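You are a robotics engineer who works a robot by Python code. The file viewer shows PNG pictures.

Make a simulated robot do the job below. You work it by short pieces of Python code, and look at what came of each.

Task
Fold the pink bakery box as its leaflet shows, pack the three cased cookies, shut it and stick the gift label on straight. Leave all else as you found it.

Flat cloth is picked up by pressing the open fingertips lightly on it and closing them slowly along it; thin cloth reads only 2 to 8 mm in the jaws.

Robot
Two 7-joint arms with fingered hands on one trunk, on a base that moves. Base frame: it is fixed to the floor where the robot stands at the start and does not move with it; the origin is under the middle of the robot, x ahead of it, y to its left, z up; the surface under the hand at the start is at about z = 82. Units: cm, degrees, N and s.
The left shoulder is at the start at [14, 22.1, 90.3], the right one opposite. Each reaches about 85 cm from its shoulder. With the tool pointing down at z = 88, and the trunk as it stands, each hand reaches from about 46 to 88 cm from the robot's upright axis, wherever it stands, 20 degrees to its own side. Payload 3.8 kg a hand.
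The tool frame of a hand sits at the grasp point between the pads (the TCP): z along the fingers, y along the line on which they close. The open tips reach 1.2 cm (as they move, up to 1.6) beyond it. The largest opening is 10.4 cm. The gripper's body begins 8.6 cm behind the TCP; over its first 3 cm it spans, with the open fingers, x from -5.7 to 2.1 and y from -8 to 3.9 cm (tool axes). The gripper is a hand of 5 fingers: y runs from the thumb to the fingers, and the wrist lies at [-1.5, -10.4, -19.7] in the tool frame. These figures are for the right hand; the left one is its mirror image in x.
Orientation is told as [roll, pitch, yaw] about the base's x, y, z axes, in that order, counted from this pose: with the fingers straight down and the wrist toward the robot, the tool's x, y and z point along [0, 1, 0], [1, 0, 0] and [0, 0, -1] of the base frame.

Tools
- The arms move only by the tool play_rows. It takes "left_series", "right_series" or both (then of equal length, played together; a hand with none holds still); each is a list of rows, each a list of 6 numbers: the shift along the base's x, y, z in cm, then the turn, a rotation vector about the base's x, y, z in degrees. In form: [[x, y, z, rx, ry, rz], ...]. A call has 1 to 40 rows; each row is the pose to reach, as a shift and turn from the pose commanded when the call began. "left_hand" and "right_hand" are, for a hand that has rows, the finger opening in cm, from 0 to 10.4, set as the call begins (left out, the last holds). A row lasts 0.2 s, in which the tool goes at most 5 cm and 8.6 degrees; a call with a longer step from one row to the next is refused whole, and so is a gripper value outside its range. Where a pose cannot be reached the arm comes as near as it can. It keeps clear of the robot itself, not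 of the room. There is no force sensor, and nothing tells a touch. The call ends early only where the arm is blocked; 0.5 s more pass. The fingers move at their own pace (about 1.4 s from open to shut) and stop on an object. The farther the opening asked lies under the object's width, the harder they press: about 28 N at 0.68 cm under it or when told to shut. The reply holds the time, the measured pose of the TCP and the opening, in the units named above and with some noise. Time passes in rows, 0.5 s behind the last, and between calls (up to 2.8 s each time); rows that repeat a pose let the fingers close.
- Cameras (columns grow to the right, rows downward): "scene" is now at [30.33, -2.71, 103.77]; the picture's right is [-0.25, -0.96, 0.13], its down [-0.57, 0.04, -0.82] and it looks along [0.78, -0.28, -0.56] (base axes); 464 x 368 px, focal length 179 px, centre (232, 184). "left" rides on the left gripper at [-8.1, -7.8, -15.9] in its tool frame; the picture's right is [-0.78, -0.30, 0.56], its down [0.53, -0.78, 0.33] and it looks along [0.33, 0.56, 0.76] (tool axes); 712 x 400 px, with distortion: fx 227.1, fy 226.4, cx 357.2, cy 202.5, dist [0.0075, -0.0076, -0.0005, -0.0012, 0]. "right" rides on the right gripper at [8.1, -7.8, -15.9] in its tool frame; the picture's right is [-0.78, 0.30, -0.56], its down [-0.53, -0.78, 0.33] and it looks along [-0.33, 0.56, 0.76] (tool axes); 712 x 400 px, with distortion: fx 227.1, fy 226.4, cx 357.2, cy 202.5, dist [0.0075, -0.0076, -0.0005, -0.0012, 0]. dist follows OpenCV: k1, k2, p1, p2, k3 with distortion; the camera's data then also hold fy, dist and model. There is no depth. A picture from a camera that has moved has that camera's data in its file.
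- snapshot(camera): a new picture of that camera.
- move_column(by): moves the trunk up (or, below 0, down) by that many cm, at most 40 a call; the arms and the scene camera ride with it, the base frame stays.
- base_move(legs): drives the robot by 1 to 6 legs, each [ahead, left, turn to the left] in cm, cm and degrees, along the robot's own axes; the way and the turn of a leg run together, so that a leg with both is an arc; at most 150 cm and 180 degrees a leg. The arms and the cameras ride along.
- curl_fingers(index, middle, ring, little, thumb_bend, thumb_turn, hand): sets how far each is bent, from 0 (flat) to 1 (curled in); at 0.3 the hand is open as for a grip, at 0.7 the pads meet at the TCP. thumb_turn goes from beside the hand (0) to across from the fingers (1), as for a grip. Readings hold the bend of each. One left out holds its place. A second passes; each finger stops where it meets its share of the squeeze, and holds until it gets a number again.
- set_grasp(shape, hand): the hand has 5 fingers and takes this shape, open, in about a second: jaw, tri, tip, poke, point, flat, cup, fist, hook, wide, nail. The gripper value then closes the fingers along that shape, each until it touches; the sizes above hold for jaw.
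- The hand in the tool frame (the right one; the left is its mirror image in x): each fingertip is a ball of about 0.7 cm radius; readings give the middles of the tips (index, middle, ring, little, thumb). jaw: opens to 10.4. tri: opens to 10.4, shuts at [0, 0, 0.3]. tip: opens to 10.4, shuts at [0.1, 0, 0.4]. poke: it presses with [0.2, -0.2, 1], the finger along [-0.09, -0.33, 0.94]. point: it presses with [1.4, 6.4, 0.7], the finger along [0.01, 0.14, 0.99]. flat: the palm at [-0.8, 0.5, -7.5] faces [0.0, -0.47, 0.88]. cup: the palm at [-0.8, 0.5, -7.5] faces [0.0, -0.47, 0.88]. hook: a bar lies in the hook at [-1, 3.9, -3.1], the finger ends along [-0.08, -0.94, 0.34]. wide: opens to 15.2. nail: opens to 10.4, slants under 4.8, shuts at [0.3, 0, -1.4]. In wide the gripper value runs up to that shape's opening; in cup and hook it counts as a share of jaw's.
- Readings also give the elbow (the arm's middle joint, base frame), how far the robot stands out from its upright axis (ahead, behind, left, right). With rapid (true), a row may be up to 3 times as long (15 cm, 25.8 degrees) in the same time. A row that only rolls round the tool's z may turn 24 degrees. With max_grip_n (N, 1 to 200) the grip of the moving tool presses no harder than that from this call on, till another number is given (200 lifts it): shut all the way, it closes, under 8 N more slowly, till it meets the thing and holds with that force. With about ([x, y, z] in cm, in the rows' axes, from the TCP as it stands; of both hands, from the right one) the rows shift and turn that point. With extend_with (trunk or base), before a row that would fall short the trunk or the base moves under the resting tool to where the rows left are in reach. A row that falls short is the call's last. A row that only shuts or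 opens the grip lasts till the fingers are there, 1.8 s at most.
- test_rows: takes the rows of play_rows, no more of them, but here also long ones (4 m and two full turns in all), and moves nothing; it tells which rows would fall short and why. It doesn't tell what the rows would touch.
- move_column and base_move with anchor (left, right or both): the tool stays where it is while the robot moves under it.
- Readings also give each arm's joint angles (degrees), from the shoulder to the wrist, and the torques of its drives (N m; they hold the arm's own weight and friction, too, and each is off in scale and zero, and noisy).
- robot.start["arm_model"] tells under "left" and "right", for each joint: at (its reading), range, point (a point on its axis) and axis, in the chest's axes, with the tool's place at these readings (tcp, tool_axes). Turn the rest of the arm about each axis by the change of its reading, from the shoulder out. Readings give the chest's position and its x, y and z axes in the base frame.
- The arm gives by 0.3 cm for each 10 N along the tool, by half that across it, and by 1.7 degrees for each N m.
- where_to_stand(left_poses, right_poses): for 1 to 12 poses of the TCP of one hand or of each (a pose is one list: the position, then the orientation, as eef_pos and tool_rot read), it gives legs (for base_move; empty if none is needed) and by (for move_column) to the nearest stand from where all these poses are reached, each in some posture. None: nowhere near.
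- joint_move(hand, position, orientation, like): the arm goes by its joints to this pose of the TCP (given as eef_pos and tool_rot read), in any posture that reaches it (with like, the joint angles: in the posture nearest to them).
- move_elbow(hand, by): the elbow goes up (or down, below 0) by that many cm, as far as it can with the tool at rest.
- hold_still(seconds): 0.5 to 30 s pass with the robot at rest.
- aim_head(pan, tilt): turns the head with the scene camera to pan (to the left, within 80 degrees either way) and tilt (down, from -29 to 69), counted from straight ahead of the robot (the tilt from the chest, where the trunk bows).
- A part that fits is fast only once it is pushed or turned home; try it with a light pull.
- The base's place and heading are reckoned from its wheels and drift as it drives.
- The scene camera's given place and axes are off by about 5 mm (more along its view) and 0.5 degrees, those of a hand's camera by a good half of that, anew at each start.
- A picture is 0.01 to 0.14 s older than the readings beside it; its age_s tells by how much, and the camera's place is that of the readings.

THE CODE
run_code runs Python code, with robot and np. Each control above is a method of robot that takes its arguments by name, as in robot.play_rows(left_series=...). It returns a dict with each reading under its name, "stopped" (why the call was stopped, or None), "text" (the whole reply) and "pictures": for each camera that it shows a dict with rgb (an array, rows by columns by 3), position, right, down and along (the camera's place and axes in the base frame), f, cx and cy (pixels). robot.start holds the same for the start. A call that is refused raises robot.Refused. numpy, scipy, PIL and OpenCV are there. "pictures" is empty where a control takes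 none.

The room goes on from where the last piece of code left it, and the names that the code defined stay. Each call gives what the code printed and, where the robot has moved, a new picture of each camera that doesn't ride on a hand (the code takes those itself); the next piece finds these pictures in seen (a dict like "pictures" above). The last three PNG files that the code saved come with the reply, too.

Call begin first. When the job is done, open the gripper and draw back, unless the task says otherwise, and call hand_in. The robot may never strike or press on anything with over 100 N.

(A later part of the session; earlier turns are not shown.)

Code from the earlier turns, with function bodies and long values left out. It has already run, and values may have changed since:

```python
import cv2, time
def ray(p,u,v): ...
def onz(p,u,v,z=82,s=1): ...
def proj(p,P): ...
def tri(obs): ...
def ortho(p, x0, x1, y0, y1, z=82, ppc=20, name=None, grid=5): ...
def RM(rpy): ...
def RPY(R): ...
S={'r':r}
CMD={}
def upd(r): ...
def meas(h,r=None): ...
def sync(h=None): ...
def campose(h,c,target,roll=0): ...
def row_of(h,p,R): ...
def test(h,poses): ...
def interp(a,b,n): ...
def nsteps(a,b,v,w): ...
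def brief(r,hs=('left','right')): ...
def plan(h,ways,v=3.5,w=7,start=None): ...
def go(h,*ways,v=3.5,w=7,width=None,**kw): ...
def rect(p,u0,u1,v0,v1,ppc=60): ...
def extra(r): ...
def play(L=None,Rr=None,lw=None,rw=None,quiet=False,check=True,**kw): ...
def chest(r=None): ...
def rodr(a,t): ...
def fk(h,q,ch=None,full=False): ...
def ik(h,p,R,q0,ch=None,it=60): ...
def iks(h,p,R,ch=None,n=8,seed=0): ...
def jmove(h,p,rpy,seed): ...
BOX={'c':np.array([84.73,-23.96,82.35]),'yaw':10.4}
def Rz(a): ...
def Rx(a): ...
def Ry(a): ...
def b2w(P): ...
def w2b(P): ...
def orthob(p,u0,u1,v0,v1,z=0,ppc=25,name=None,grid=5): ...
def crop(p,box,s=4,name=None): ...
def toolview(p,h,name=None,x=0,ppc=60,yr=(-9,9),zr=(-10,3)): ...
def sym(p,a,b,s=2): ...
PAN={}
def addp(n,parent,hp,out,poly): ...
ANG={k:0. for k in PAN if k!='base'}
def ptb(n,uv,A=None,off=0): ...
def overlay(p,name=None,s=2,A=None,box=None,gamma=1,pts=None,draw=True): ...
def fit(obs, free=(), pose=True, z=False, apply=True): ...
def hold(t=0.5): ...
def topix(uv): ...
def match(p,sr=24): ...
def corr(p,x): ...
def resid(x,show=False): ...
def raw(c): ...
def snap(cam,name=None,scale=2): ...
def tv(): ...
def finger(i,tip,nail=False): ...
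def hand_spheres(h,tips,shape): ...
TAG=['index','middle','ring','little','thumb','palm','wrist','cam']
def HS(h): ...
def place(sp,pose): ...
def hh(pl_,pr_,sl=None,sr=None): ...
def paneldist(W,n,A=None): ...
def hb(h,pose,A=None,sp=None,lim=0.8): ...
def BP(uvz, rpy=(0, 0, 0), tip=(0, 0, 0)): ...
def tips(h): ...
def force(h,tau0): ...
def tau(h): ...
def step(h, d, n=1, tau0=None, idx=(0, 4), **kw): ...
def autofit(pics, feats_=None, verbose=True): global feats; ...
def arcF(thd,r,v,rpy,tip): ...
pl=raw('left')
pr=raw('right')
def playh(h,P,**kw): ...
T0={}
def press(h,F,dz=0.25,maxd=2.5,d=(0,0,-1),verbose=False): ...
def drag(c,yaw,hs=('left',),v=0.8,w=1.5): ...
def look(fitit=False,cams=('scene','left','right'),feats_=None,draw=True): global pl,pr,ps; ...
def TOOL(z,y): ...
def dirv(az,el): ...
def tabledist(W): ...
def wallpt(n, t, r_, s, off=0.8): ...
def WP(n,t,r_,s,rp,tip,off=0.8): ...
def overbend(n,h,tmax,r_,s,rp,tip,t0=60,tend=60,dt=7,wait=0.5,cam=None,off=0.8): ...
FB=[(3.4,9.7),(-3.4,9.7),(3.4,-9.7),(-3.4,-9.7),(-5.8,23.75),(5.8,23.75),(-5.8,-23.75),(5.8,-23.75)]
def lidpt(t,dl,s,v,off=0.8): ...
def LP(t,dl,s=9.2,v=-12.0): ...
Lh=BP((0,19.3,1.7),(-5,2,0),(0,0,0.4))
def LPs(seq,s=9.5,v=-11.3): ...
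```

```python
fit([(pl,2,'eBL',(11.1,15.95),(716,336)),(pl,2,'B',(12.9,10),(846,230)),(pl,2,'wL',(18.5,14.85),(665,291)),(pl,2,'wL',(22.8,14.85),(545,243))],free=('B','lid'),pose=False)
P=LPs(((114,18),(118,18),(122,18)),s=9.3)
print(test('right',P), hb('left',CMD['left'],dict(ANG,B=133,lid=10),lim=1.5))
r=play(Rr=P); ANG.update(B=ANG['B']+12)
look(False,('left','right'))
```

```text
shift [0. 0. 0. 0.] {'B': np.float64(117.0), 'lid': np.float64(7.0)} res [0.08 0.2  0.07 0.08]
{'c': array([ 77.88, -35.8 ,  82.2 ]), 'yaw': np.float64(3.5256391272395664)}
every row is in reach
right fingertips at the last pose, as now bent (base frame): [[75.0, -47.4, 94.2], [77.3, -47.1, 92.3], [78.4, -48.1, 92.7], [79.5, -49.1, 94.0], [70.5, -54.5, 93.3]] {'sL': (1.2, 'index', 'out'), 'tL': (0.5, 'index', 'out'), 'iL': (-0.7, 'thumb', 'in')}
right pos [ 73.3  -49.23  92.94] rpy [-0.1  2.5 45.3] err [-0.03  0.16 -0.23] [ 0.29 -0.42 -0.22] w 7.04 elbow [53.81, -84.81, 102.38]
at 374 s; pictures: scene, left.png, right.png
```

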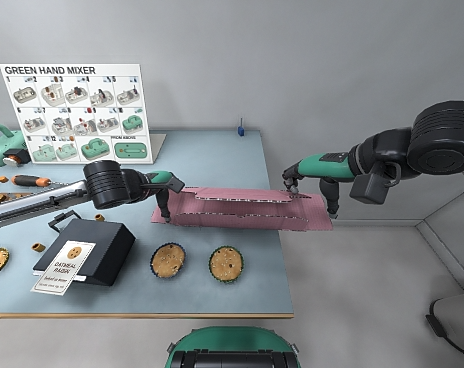

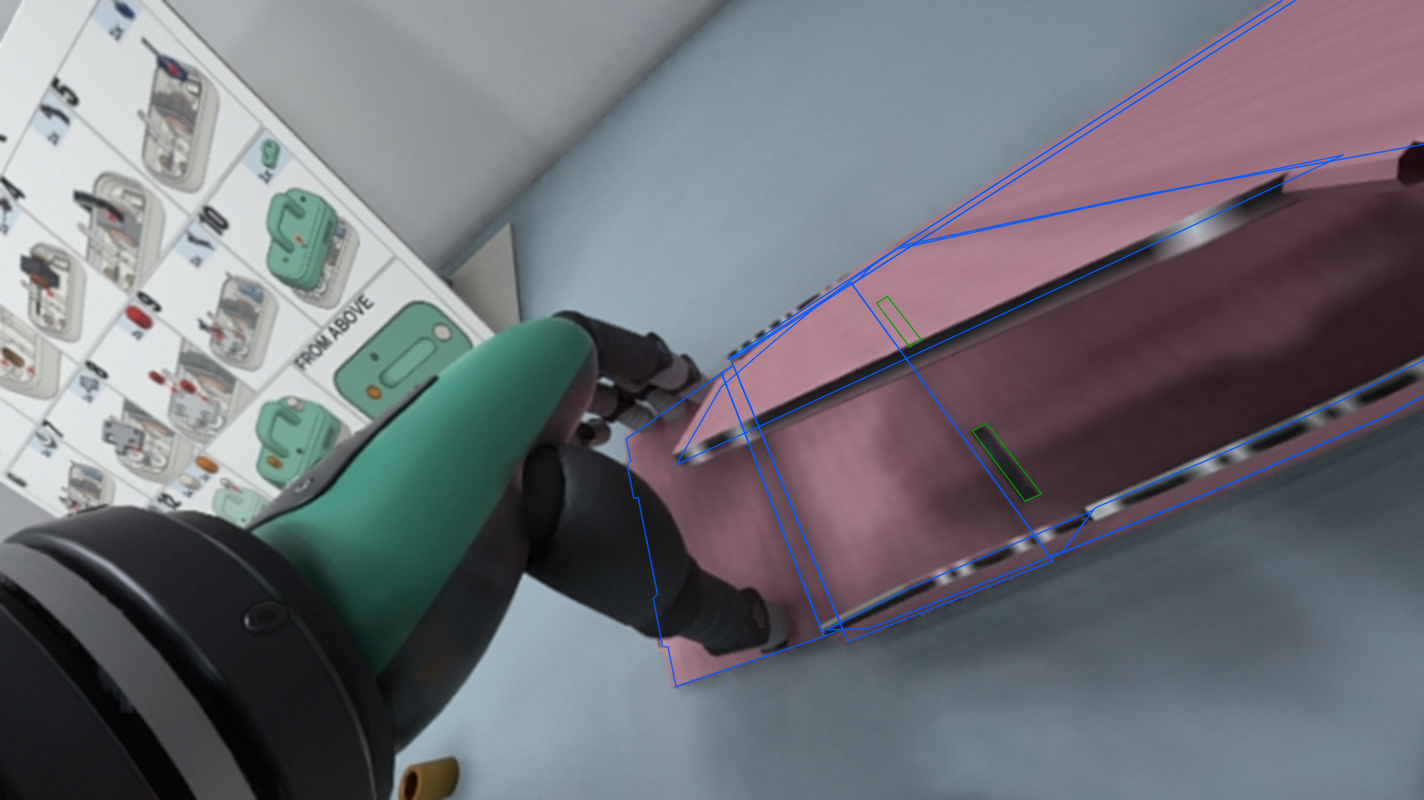

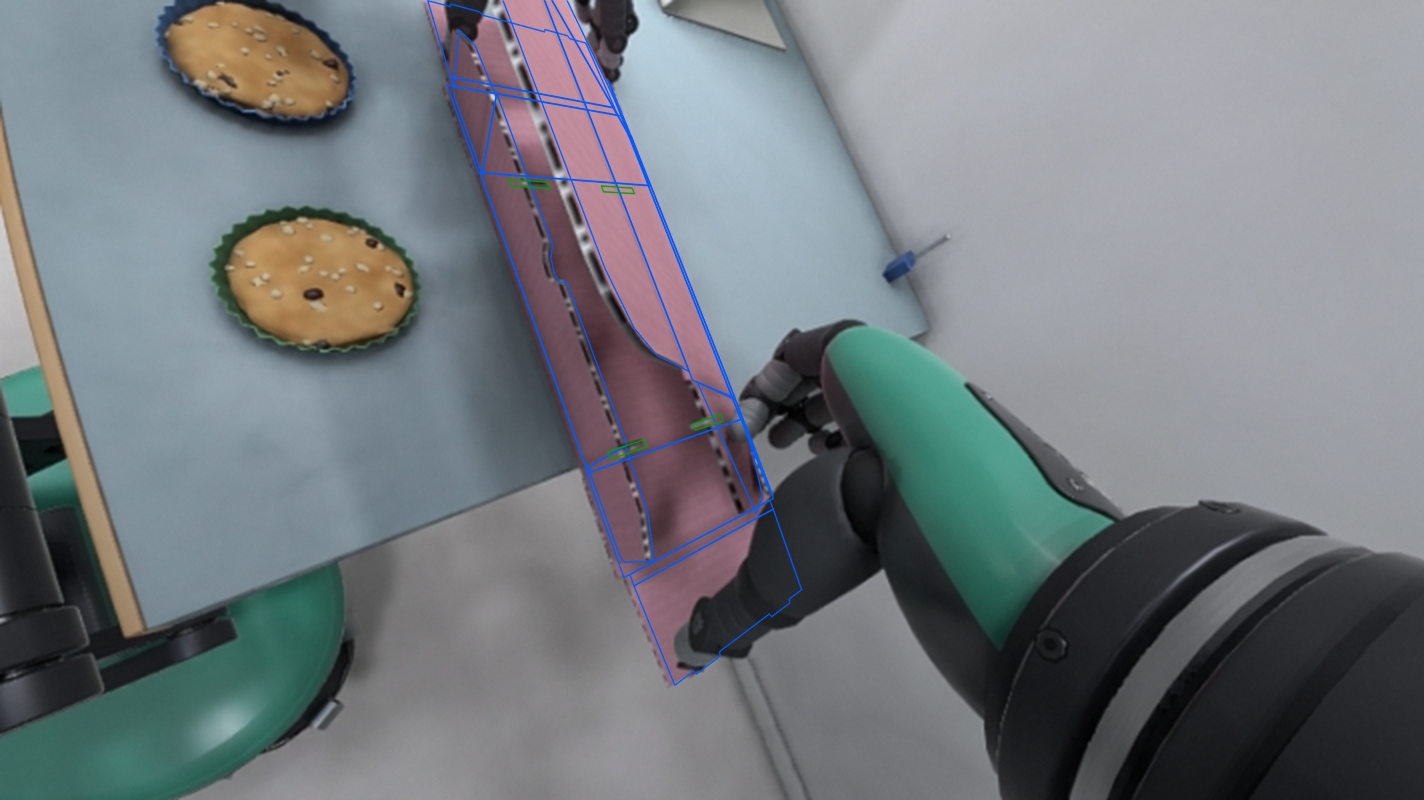

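```python
r=play(Rr=LPs(((116,18),(110,17),(104,15),(98,13),(92,10),(86,7),(80,4),(74,2),(70,0)),s=9.3)); hold(1); ANG.update(B=87,lid=0)
look(False,('left','right'))
```

```text
right pos [ 89.7  -48.48  95.37] rpy [ 0.   2.7 45.4] err [ 0.16 -0.09 -0.16] [ 0.21 -0.21 -0.13] w 7.02 elbow [62.68, -76.53, 101.12]
at 377 s; pictures: scene, left.png, right.png
```

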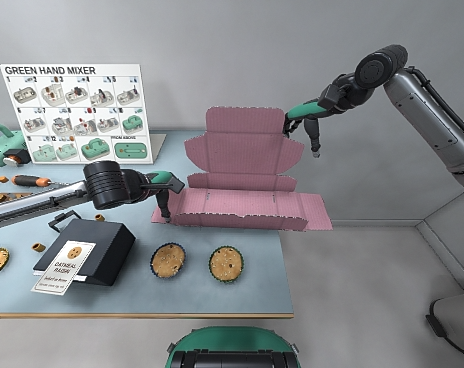

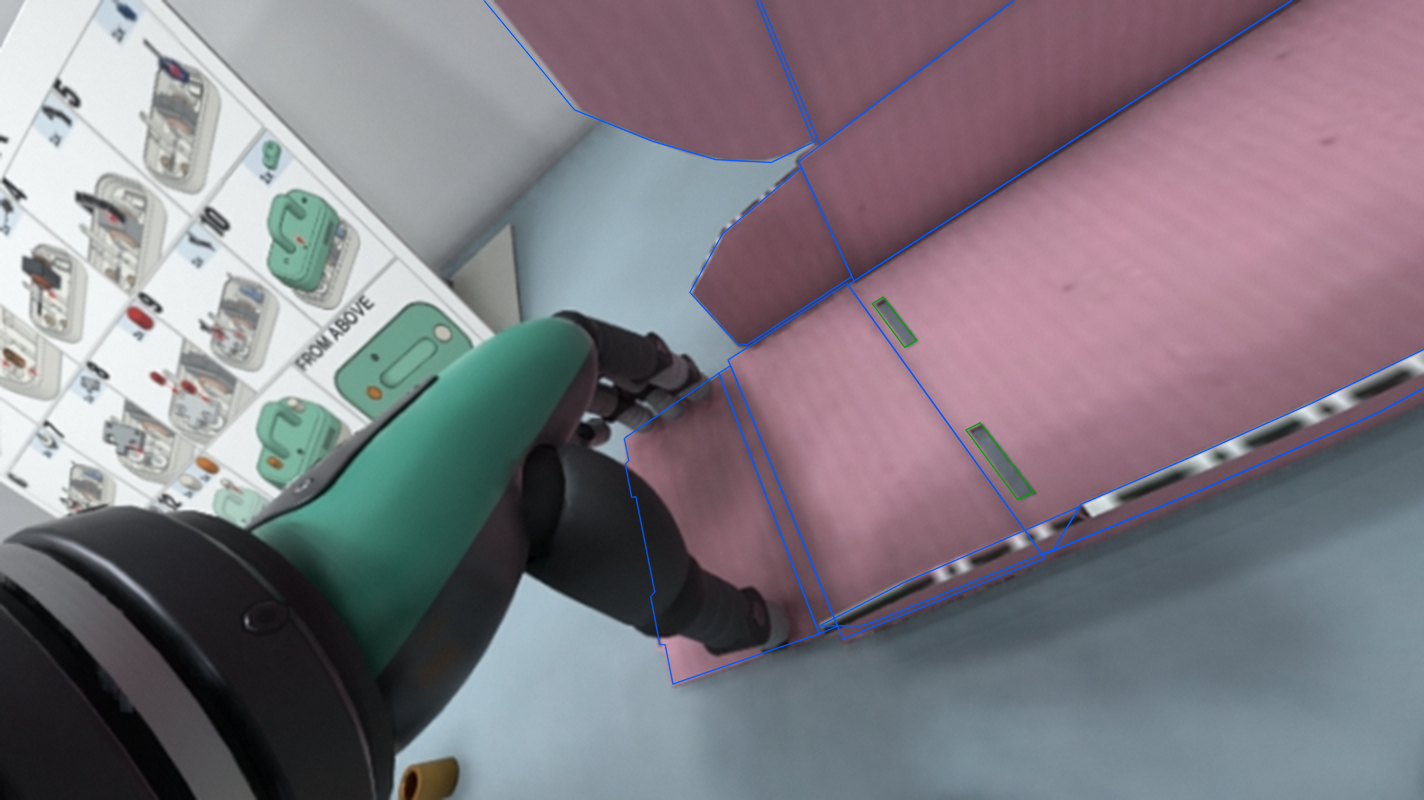

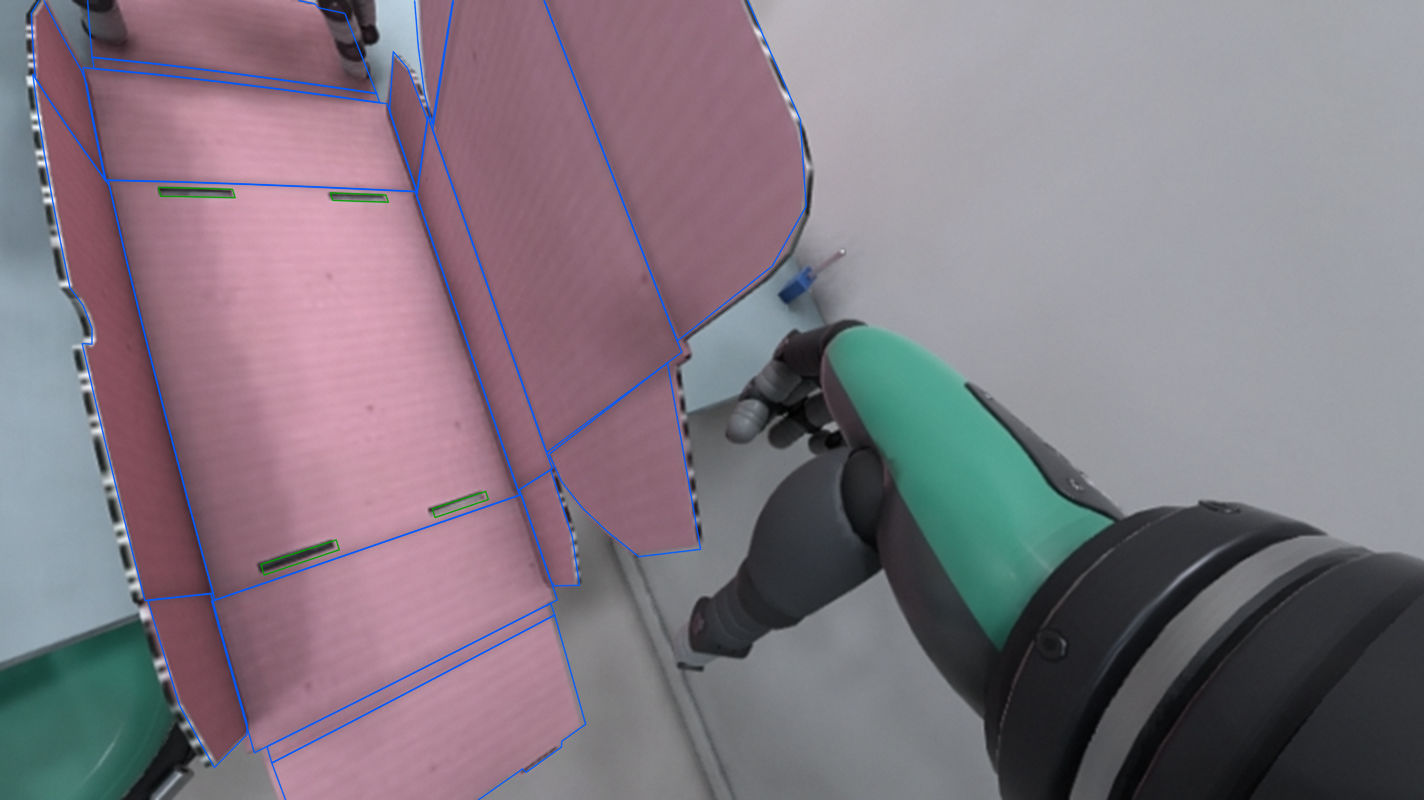

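```python
seq=[(78,3),(86,7),(92,10),(98,13),(104,15),(110,17),(116,18),(121,18),(125,18),(126.5,18)]
r=play(Rr=LPs(seq,s=9.3)); hold(0.7)
r=play(Rr=LPs(seq[::-1][1:]+[(72,0)],s=9.3)); hold(1); ANG.update(B=90,lid=0)
look(False,('left','right'))
```

```text
right pos [ 72.46 -49.45  92.09] rpy [ 0.   2.7 45.4] err [ 0.06 -0.   -0.26] [ 0.21 -0.21 -0.13] w 7.03 elbow [52.49, -85.21, 102.73]
right pos [ 88.98 -48.59  95.68] rpy [ 0.1  2.7 45.4] err [-0.05 -0.17 -0.06] [ 0.28 -0.14 -0.13] w 7.01 elbow [62.31, -76.48, 100.72]
at 385 s; pictures: scene, left.png, right.png
```

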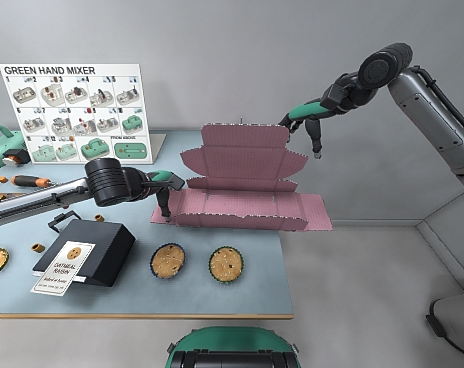

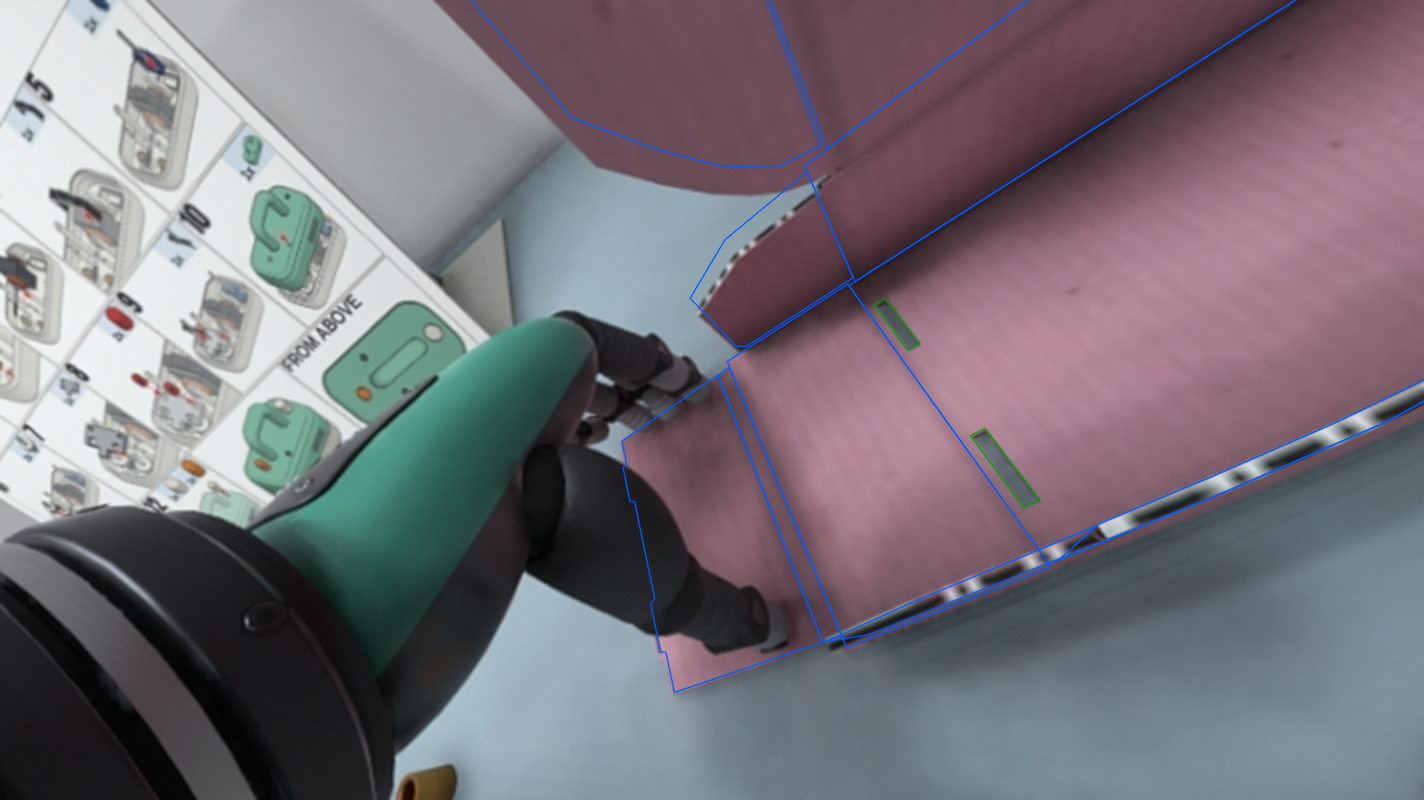

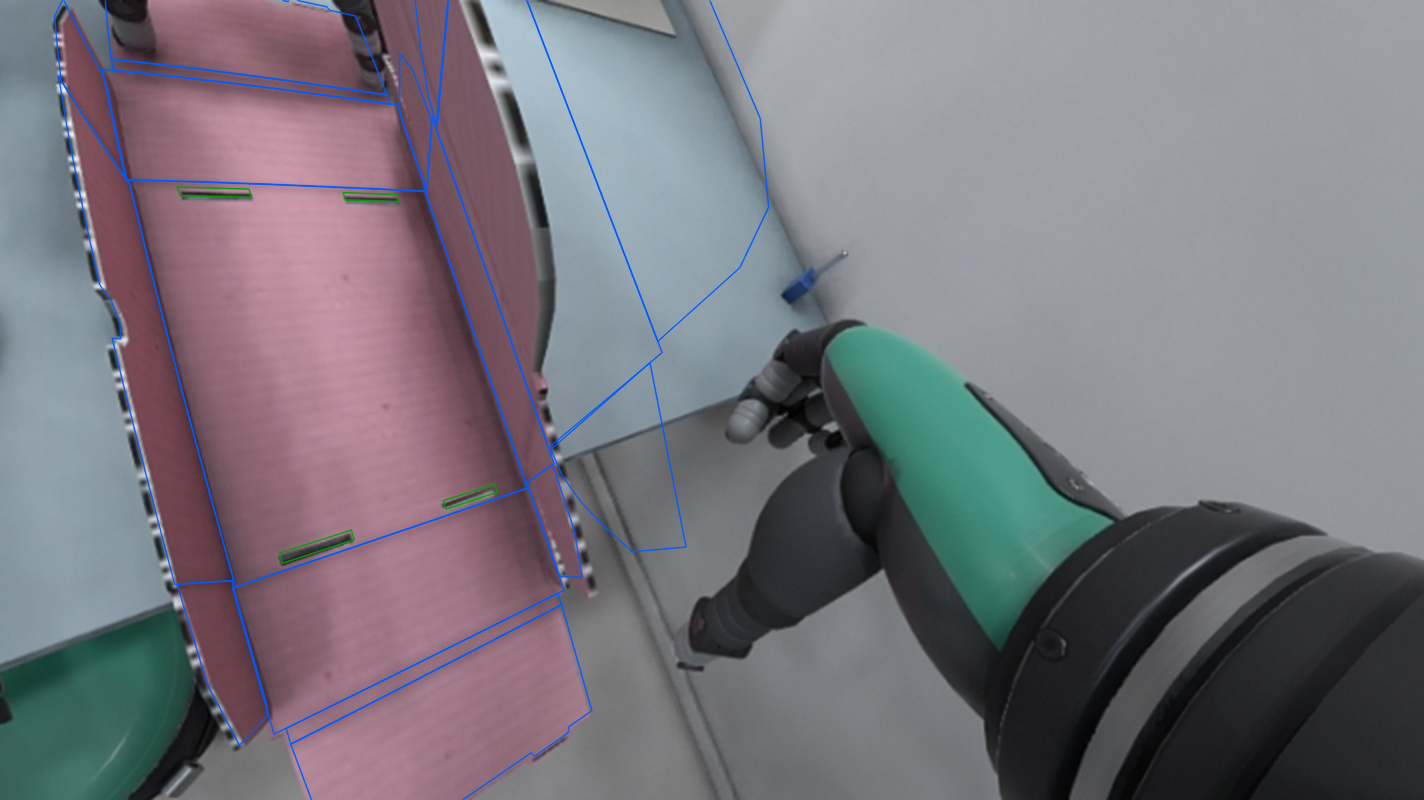

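```python
fit([(pl,2,'eBL',(11.1,15.95),(699,315)),(pl,2,'wL',(18.5,14.85),(597,166)),(pr,2,'wR',(22.8,-14.85),(592,595))],free=('B','lid'),pose=False)
hold(8); look(False,('scene','right'))
```

```text
shift [0. 0. 0. 0.] {'B': np.float64(102.2), 'lid': np.float64(-1.9)} res [0.06 0.17 0.03]
{'c': array([ 77.88, -35.8 ,  82.2 ]), 'yaw': np.float64(3.5256391272395664)}
at 393 s; pictures: scene, scene.png, right.png
```

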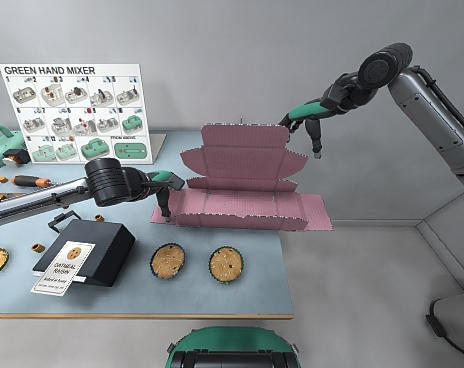

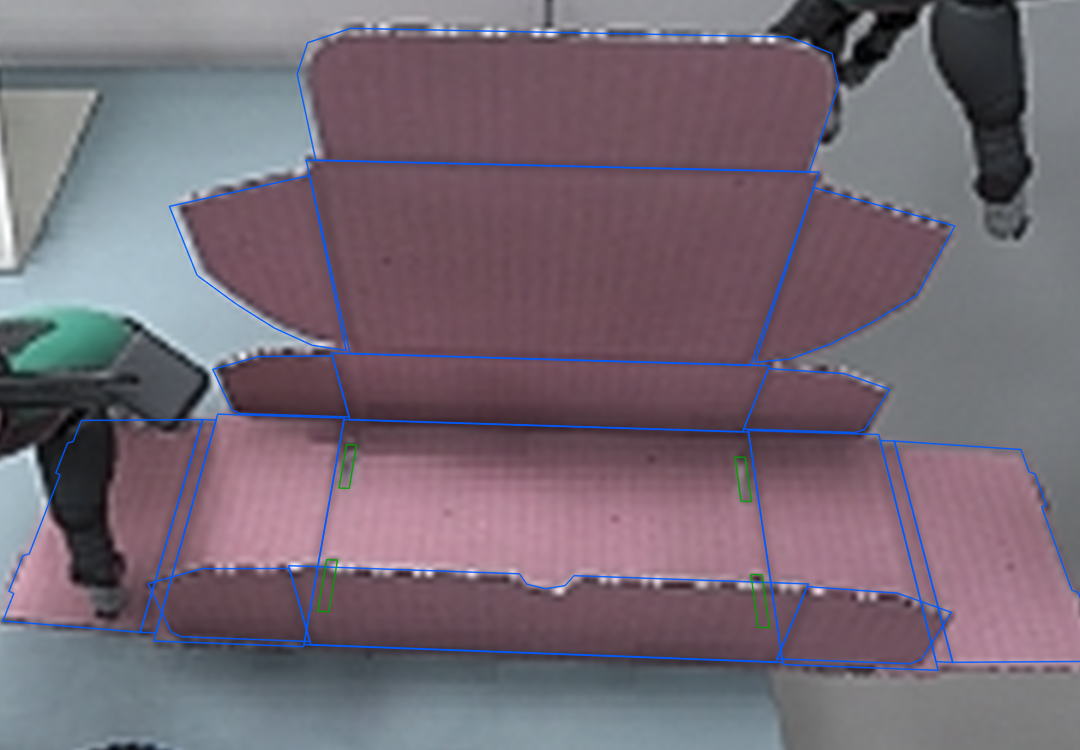

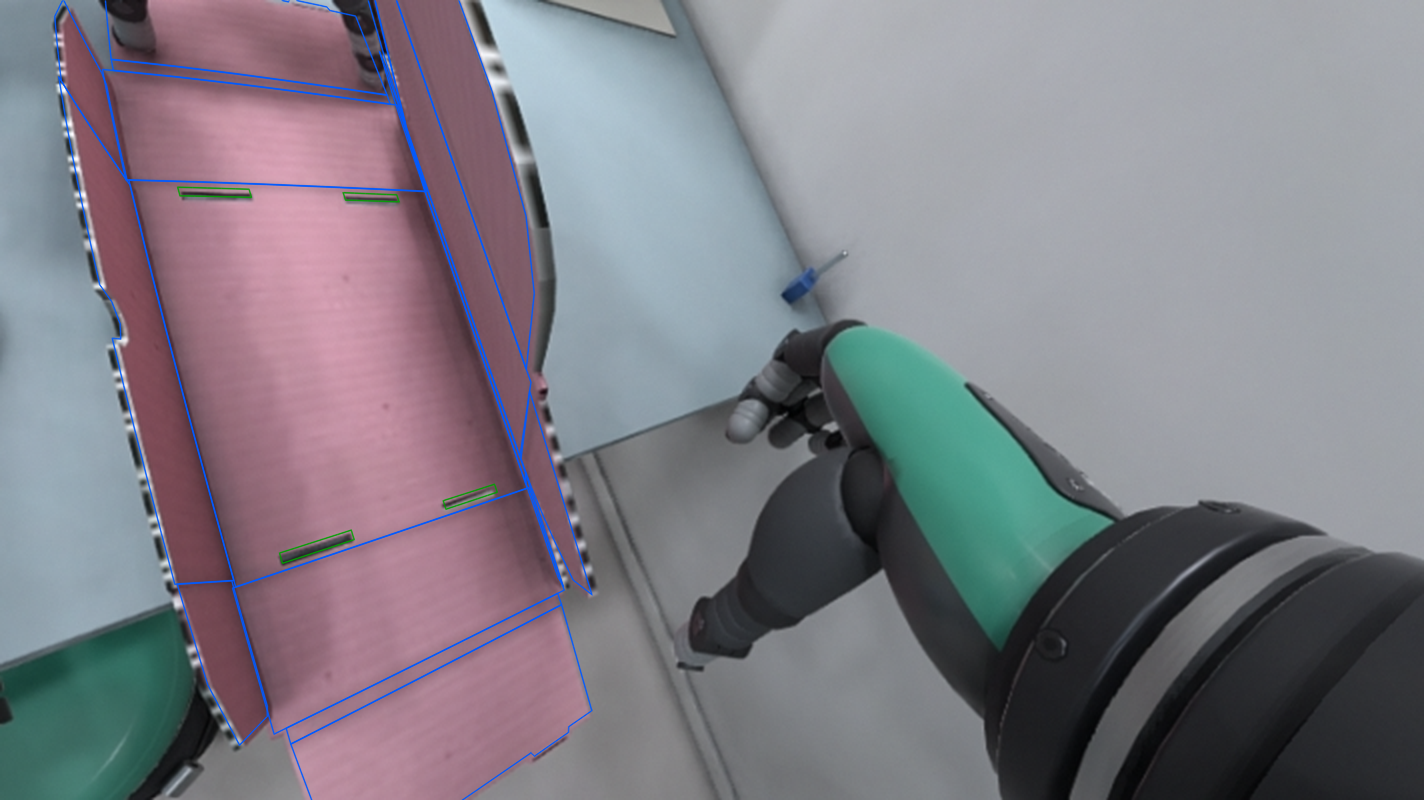

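```python
SR=hand_spheres('right',S['r']['right_fingertips'],'tip'); tb=np.array(S['r']['right_fingertips'][4])
rp2=(8,0,12)
def TP(t,dl=0,s=9.0,v=-11.8,off=0.9): return BP(ptb('lid',(12.9+s,v),dict(ANG,B=t,lid=dl),off=off)[0],rp2,tb)
Pa=TP(108); up=np.array([0,0,1.])
P=plan('right',[(CMD['right'][0]+Rz(BOX['yaw'])@[0,-2.5,5],None),(Pa[0]+up*5+Rz(BOX['yaw'])@[0,-1,0],Pa[1]),Pa],v=2,w=5)
print([hb('right',q,None,SR) for q in P]); print([hb('right',TP(t,dl),dict(ANG,B=t,lid=dl),SR) for t,dl in ((100,0),(85,-5),(70,-10))])
print(test('right',P))
```

```text
[{}, {}, {}, {}, {}, {}, {}, {}, {}, {}, {}, {}, {'tuck': (0.3, 'thumb', 'out')}]
[{'wR': (-0.6, 'thumb', 'in')}, {'tuck': (0.4, 'thumb', 'in'), 'wR': (0.1, 'thumb', 'in')}, {'wR': (0.2, 'thumb', 'in')}]
every row is in reach
right fingertips at the last pose, as now bent (base frame): [[87.0, -43.8, 98.1], [89.1, -44.4, 96.1], [89.5, -45.9, 96.3], [90.0, -47.5, 97.3], [79.5, -47.5, 96.4]]
at 393 s; pictures: scene
```

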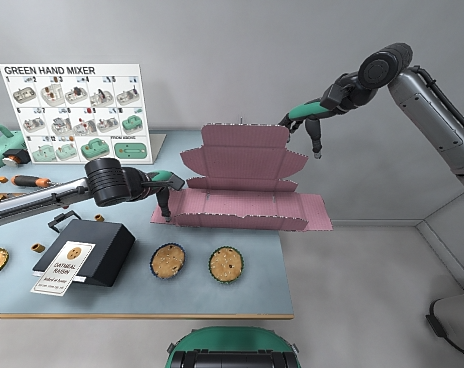

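```python
def TP(t,dl=0,s=8.8,v=-12.6,off=0.9): return BP(ptb('lid',(12.9+s,v),dict(ANG,B=t,lid=dl),off=off)[0],rp2,tb)
Pa=TP(113)
P=plan('right',[(CMD['right'][0]+Rz(BOX['yaw'])@[0,-2.5,5],None),(Pa[0]+up*5+Rz(BOX['yaw'])@[0,-1,0],Pa[1]),Pa],v=2,w=5)
r=play(Rr=P)
seq=[(106,0),(100,0),(94,-2),(88,-4),(82,-6),(76,-8),(70,-9)]
r=play(Rr=[TP(*s) for s in seq]); ANG.update(B=70,lid=-9); pl1=raw('left'); overlay(pl1,'l1')
r=play(Rr=[TP(*s) for s in seq[::-1][1:]+[(112,0)]]); hold(1); ANG.update(B=92,lid=-2)
look(False,('left','right'))
```

```text
right pos [ 83.43 -45.53  95.99] rpy [ 7.9 -0.1 15.6] err [ 0.05 -0.11 -0.11] [-0.07 -0.12  0.07] w 7.01 elbow [60.99, -77.92, 100.26]
right pos [ 95.92 -44.47  96.3 ] rpy [ 7.9  0.  15.7] err [ 0.05  0.18 -0.31] [-0.1  -0.03  0.17] w 6.72 elbow [65.73, -71.57, 101.3]
right pos [ 83.63 -45.49  95.94] rpy [ 8.1 -0.3 15.7] err [ 0.01 -0.08 -0.28] [ 0.18 -0.26  0.17] w 6.96 elbow [60.94, -77.81, 100.05]
at 401 s; pictures: scene, l1.png, left.png, right.png
```

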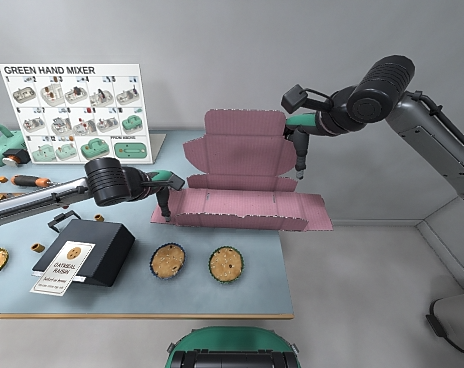

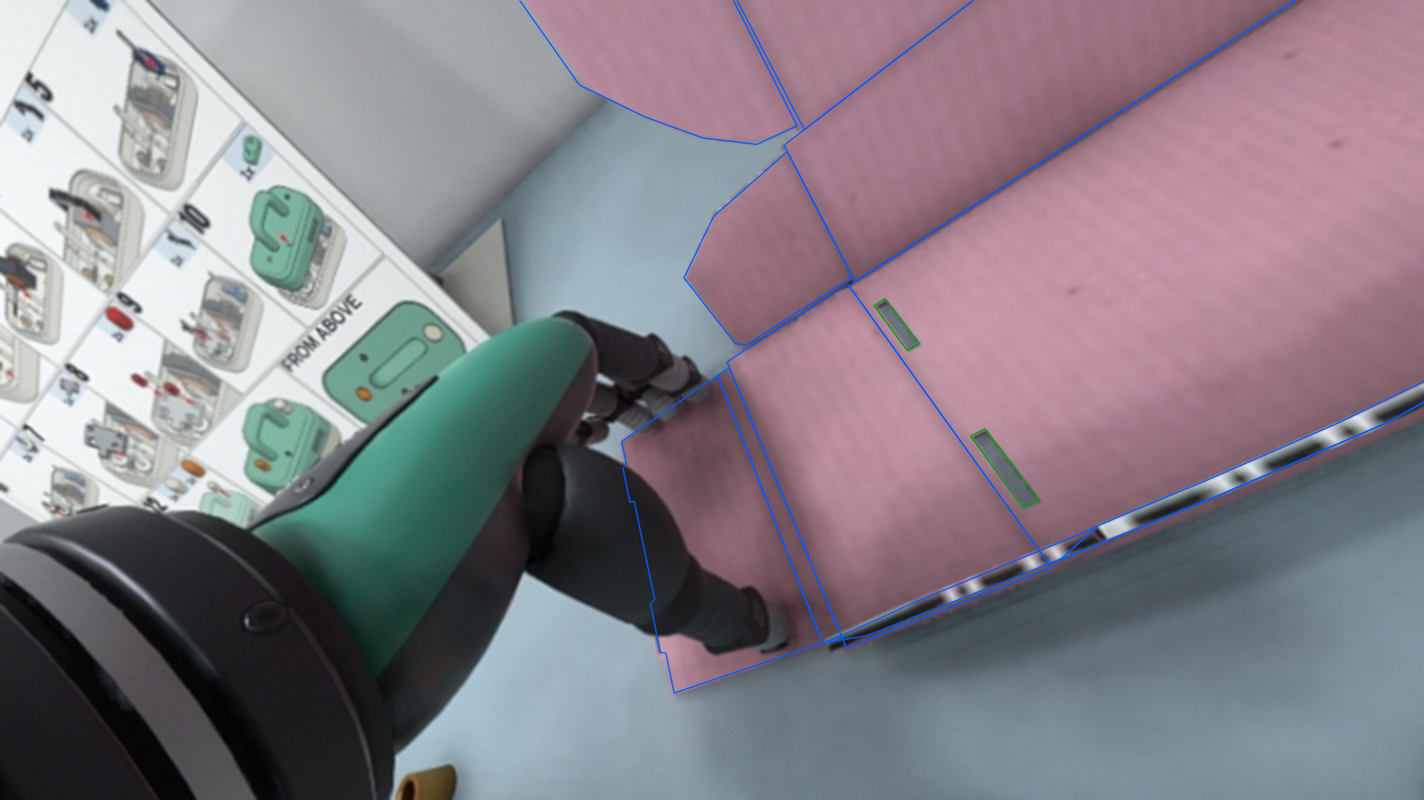

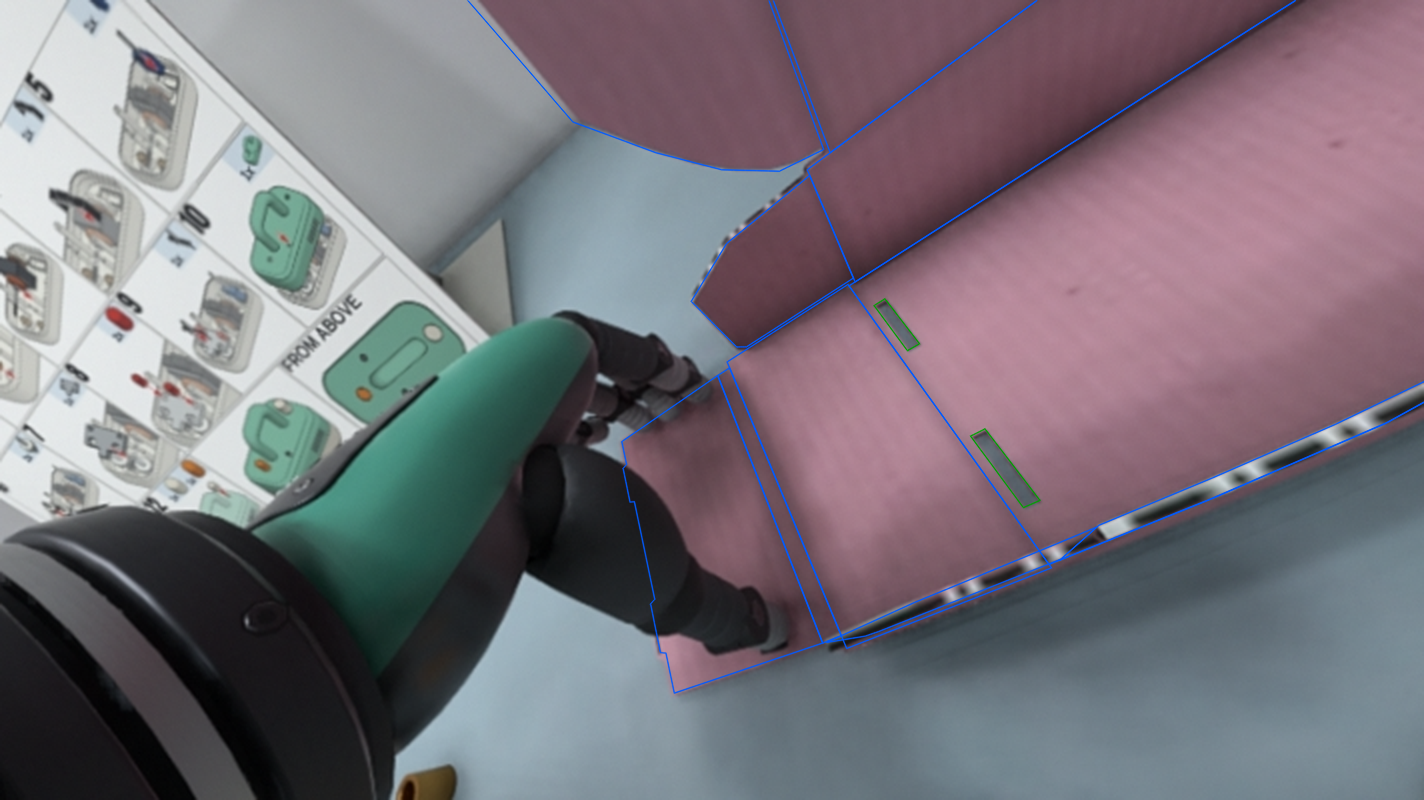

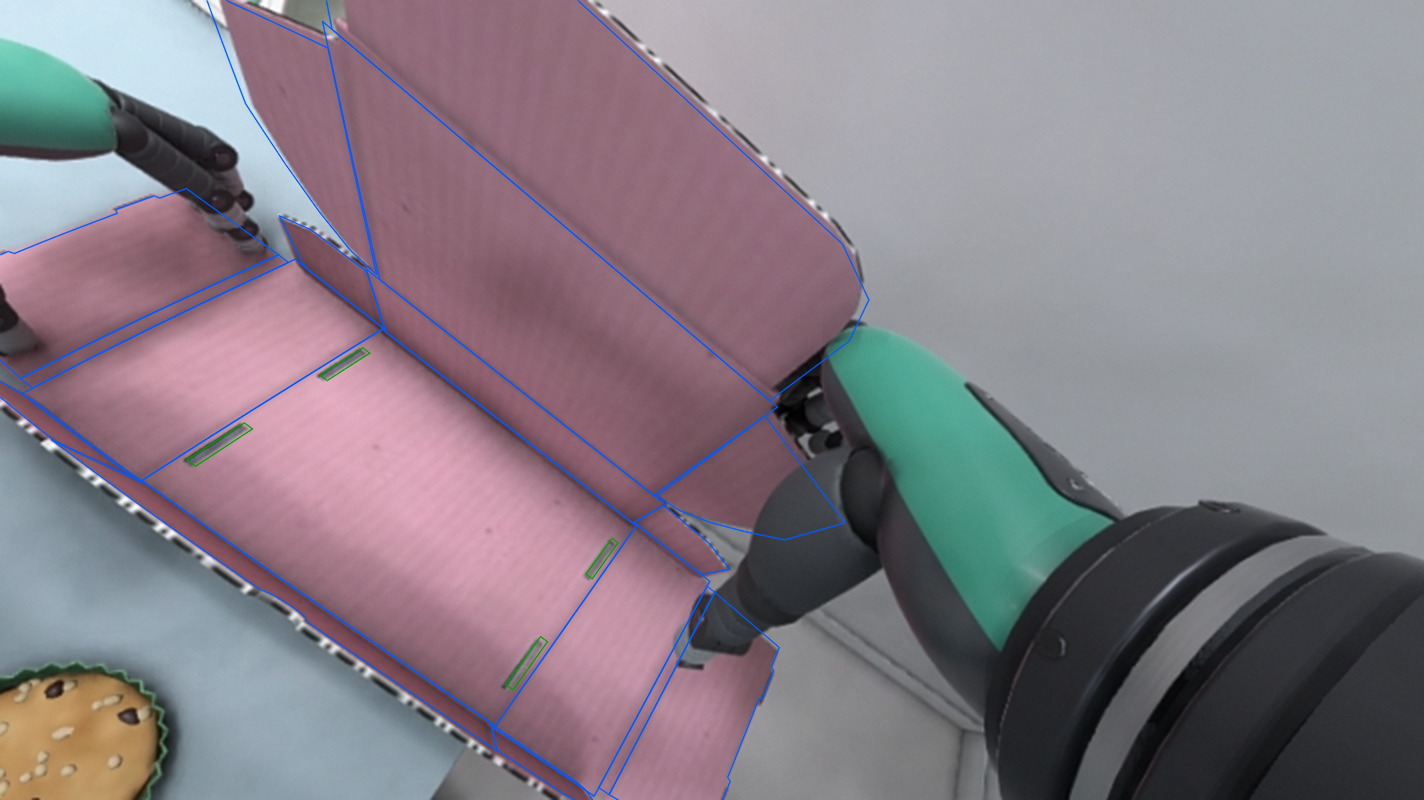

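```python
ANG.update(B=91,lid=-2,F=88)
r=go('right',(CMD['right'][0]+Rz(BOX['yaw'])@[1.5,-6,3],None),v=2,quiet=True)
r=step('left',(0,0,0.7))
r=upd(robot.set_grasp(shape='point',hand='right')); hold(1); print(S['r']['right_fingertips'],S['r']['right_bend'])
from scipy.ndimage import distance_transform_edt, map_coordinates
DM={}
for n in PAN:
    m=np.zeros((1400,1400),np.uint8); cv2.fillPoly(m,[((PAN[n][3][:,::-1]+70)*10).round().astype(np.int32)],1); DM[n]=(distance_transform_edt(m==0)/10).astype(np.float32)
def frames(A):
    out={}
    for n in PAN:
        o=ptb(n,[(0,0),(1,0),(0,1)],A); E=np.stack([o[1]-o[0],o[2]-o[0]]); out[n]=(o[0],np.vstack([E,np.cross(E[0],E[1])]))
    return out
def pdist(Wb,rad,fr):
    D=[]
    for n in PAN:
        o,E=fr[n]; Q=(Wb-o)@E.T; ij=np.clip(((Q[...,:2]+70)*10).round().astype(int),0,1399)
        D.append(np.hypot(DM[n][ij[...,0],ij[...,1]],Q[...,2]+0.08)-rad-0.08)
    return np.array(D)
PN=list(PAN)
OBST=[((55,-10.7,82),(65.7,1.3,90.3)),((92,-4,82),(112,40,110))]
def envdist(W,rad):
    a=np.radians(6.3); ex=np.array([np.cos(a),np.sin(a),0]); ey=np.array([-np.sin(a),np.cos(a),0]); Q=W-[54.2,-47.6,82.03]
    D=[np.linalg.norm(np.stack([np.maximum(0,-Q@ex),np.maximum(0,-Q@ey),np.maximum(0,np.maximum(Q[...,2],-2.6-Q[...,2]))],-1),axis=-1)]
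    for lo,hi in OBST: D.append(np.linalg.norm(np.maximum(0,np.maximum(np.array(lo)-W,W-np.array(hi))),axis=-1))
    for c in COOK: D.append(np.hypot(np.maximum(0,np.linalg.norm(W[...,:2]-c,axis=-1)-3.9),np.maximum(0,W[...,2]-83.6)))
    return np.min(D,0)-rad
COOK=[np.array([61.2,-20.7]),np.array([61.7,-33.8])]
def clear(h,pose,A,sp,tip=None,touch=(),other=None,rex=1.3,fr=None):
    W=pose[0]+sp[:,:3]@pose[1].T; D=pdist(w2b(W),sp[:,3],fr or frames(A))
    if tip is not None:
        near=np.linalg.norm(sp[:,:3]-tip,axis=1)
        for n in touch: D[PN.index(n)]+=np.clip(1.0-(near-rex)*0.35,0,1)+5*(near<rex)
    E=envdist(W,sp[:,3]); i,j=np.unravel_index(D.argmin(),D.shape); best=(D[i,j],PN[i],TAG[int(sp[j,4])])
    if E.min()<best[0]: best=(E.min(),'env',TAG[int(sp[E.argmin(),4])])
    if other is not None:
        O=np.linalg.norm(W[:,None]-other[None,:,:3],axis=2)-sp[:,None,3]-other[None,:,3]-0.7
        if O.min()<best[0]: best=(O.min(),'hand',TAG[int(sp[O.min(1).argmin(),4])])
    return best
def other_of(h):
    o='left' if h=='right' else 'right'; return place(HS(o),meas(o))
def search(h,way,sp,tip,rolls,pitches,yaws,other=None,top=6,minm=10):
    # way: list of (box point, angles, panels to touch)
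    FR=[frames(A) for _,A,_ in way]; res=[]
    for ro in rolls:
      for pi in pitches:
        for ya in yaws:
            c=min((clear(h,BP(p,(ro,pi,ya),tip),A,sp,tip,tc,None,fr=fr)+(k,) for k,((p,A,tc),fr) in enumerate(zip(way,FR))),key=lambda x:x[0]); res.append((c,(ro,pi,ya)))
    res.sort(key=lambda x:-x[0][0]); k=0
    for c,rp_ in res[:150]:
        ms=[]; q=S['r'][h+'_joint angles']
        for p,A,tc in (way[0],way[-1]):
            q,e,m=ik(h,*BP(p,rp_,tip),q,it=40); ms.append(m if e<0.3 else -1)
        if min(ms)<minm: continue
        oc=None if other is None else round(min(clear(h,BP(p,rp_,tip),A,sp,tip,tc,other)[0] for p,A,tc in way),1)
        print(rp_,round(c[0],1),c[1:],'with other',oc,'margin',np.round(ms),q.round()); k+=1
        if k>=top: break
def earpt(n,t,s=4.5,hz=2.8,off=0.8,A=None):
    su=-1 if n[1]=='F' else 1; sv=1 if n[2]=='L' else -1
    return ptb(n,(su*(6.4+hz),sv*(10+s)),dict(A or ANG,**{n:t}),off=-off-0.1)[0]
def earway(n,ts=(0,30,60,90,115,135),**k): return [(earpt(n,t,**k),dict(ANG,**{n:t}),(n,)) for t in ts]
SR=HS('right'); ix=np.array(S['r']['right_fingertips'][0])
t=time.time()
for n in ('eFR','eBR'):
    print(n); search('right',earway(n),SR,ix,range(-30,76,15),range(-45,16,15),range(0,106,15),other_of('right'))
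print(time.time()-t)
```

```text
cmd [ 0.01 19.33  0.35] err [ 0.19 -0.09  0.75] tips [ 5.34 18.7   0.76] [-4.98 19.18  0.76] F None
[[1.44, 6.35, 0.03], [-1.0, -0.66, -5.68], [-2.49, -1.02, -6.22], [-3.64, -1.01, -6.67], [1.86, 2.99, -2.71]] [0.29, 1.0, 1.0, 1.0, 0.98, 0.87]
eFR
(0, -30, 60) 0.7 ('eFR', 'thumb', 5) with other 0.7 margin [14. 16.] [ 27.  85. -48. 128. -34.  11.  94.]
(-15, -15, 105) 0.7 ('eFR', 'index', 0) with other 0.7 margin [31. 37.] [ 33.  52. -25. 107. 103. -73. -78.]
(-15, -30, 105) 0.6 ('eFR', 'index', 0) with other 0.6 margin [32. 36.] [ 23.  41. -13.  99. 108. -79. -87.]
(-15, -15, 90) 0.5 ('eFR', 'index', 5) with other 0.5 margin [20. 24.] [ 29.  69. -31. 120. 105. -49. -66.]
(-15, -30, 75) 0.4 ('eFR', 'index', 5) with other 0.4 margin [16. 18.] [ 23.  83. -43. 126. -33.  15.  79.]
(0, -15, 75) 0.4 ('eFR', 'index', 0) with other 0.4 margin [19. 23.] [ 30.  71. -33. 121. 104. -48. -48.]
eBR
(45, 15, 15) 1.0 ('eBR', 'index', 5) with other 1.0 margin [34. 20.] [ 27.  65. -28. 124.  85. -54.  45.]
(30, -15, 45) 1.0 ('eBR', 'index', 5) with other 1.0 margin [46. 33.] [ 16.  48. -12. 111.  95. -61. -20.]
(30, 15, 0) 1.0 ('eBR', 'thumb', 1) with other 1.0 margin [21. 10.] [ 45.  65. -45. 134.  60. -65.  76.]
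(45, 15, 0) 1.0 ('eBR', 'index', 0) with other 1.0 margin [22. 10.] [ 23.  68. -29. 134.  64. -49.  74.]
(15, -30, 75) 1.0 ('eBR', 'index', 0) with other 1.0 margin [27. 37.] [ 28.  38. -15.  90. 106. -78. -61.]
(45, 0, 30) 0.9 ('eBR', 'index', 5) with other 0.9 margin [44. 29.] [ 16.  53. -14. 115.  94. -59.   8.]
7.237586498260498
at 405 s; pictures: scene
```

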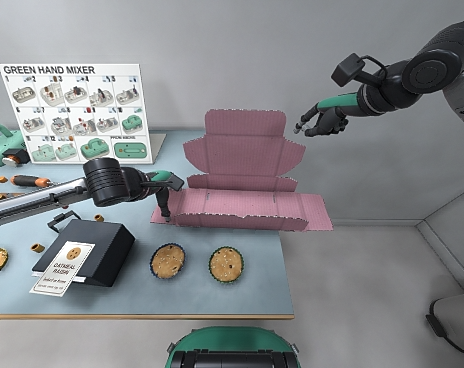

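```python
def checkpath(h,P,As,sp,tip=None,touch=(),other=True):
    O=other_of(h) if other else None
    cs=[clear(h,q,A,sp,tip,touch,O) for q,A in zip(P,As if isinstance(As,list) else [As]*len(P))]
    k=int(np.argmin([c[0] for c in cs])); print('min clearance',round(cs[k][0],2),cs[k][1:],'at',k,'of',len(P)); return cs[k][0]
def earfold(h,n,rpf,tmax,tip,sp,tstart=-15,tend=70,cam=None,s=4.5,hz=2.8,run=True):
    ts=list(np.arange(tstart,tmax,8.))+[tmax]
    P=[BP(earpt(n,t,s,hz),rpf(t),tip) for t in ts]
    checkpath(h,P,[dict(ANG,**{n:max(t,ANG[n])}) for t in ts],sp,tip,(n,))
    if not run: return P
    playh(h,plan(h,[P[0]],v=1.5,w=5)+P[1:]); hold(0.5); print(tips(h)[0],earpt(n,tmax,s,hz))
    p=raw(cam or h); overlay(p,'peak',A=dict(ANG,**{n:tmax}))
    playh(h,[BP(earpt(n,t,s,hz),rpf(t),tip) for t in np.arange(tmax-8,tend-1,-10.)],quiet=True); hold(0.7); ANG[n]=90
rpf=lambda t:(0,-30,np.interp(t,[0,130],[55,100]))
P=earfold('right','eFR',rpf,133,ix,SR,run=False)
ap=plan('right',[(P[0][0]+[0,-2,9],P[0][1]),P[0]],v=3)
checkpath('right',ap,ANG,SR); print(test('right',ap+P[1:]))
```

```text
min clearance 1.04 ('eFR', 'index') at 2 of 20
min clearance 0.27 ('wR', 'index') at 1 of 12
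every row is in reach
right fingertips at the last pose, as now bent (base frame): [[75.9, -43.6, 85.0], [80.3, -51.6, 86.4], [81.9, -51.8, 86.7], [83.1, -51.8, 87.1], [76.5, -47.7, 85.7]]
at 405 s; pictures: scene
```

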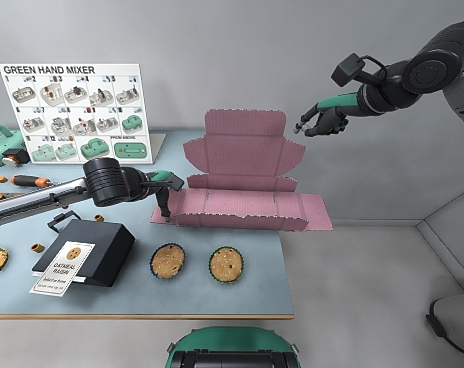

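```python
def rel(h,d): return (CMD[h][0]+Rz(BOX['yaw'])@np.array(d,float),CMD[h][1])
ap=plan('right',[rel('right',(0,-4,0)),(P[0][0]+[0,-3,9],P[0][1]),P[0]],v=3)
checkpath('right',ap,ANG,SR); play(Rr=ap)
earfold('right','eFR',rpf,133,ix,SR)
look(False,('scene','right'))
```

```text
min clearance 1.14 ('eFR', 'index') at 12 of 14
right pos [ 68.97 -55.78  81.61] rpy [  0.1 -30.1  58.4] err [ 0.38  0.09 -0.17] [ 0.13  0.02 -0.08] w 0.01 elbow [36.54, -88.8, 108.95]
min clearance 1.04 ('eFR', 'index') at 2 of 20
right pos [ 78.63 -48.5   81.92] rpy [ -0.1 -30.1 103.4] err [ 0.18  0.06 -0.07] [ 0.12 -0.06 -0.18] w 9.6 elbow [58.22, -82.73, 105.15]
[-2.3  -7.55  2.94] [-2.6  -7.59  2.93]
at 416 s; pictures: scene, peak.png, scene.png, right.png
```

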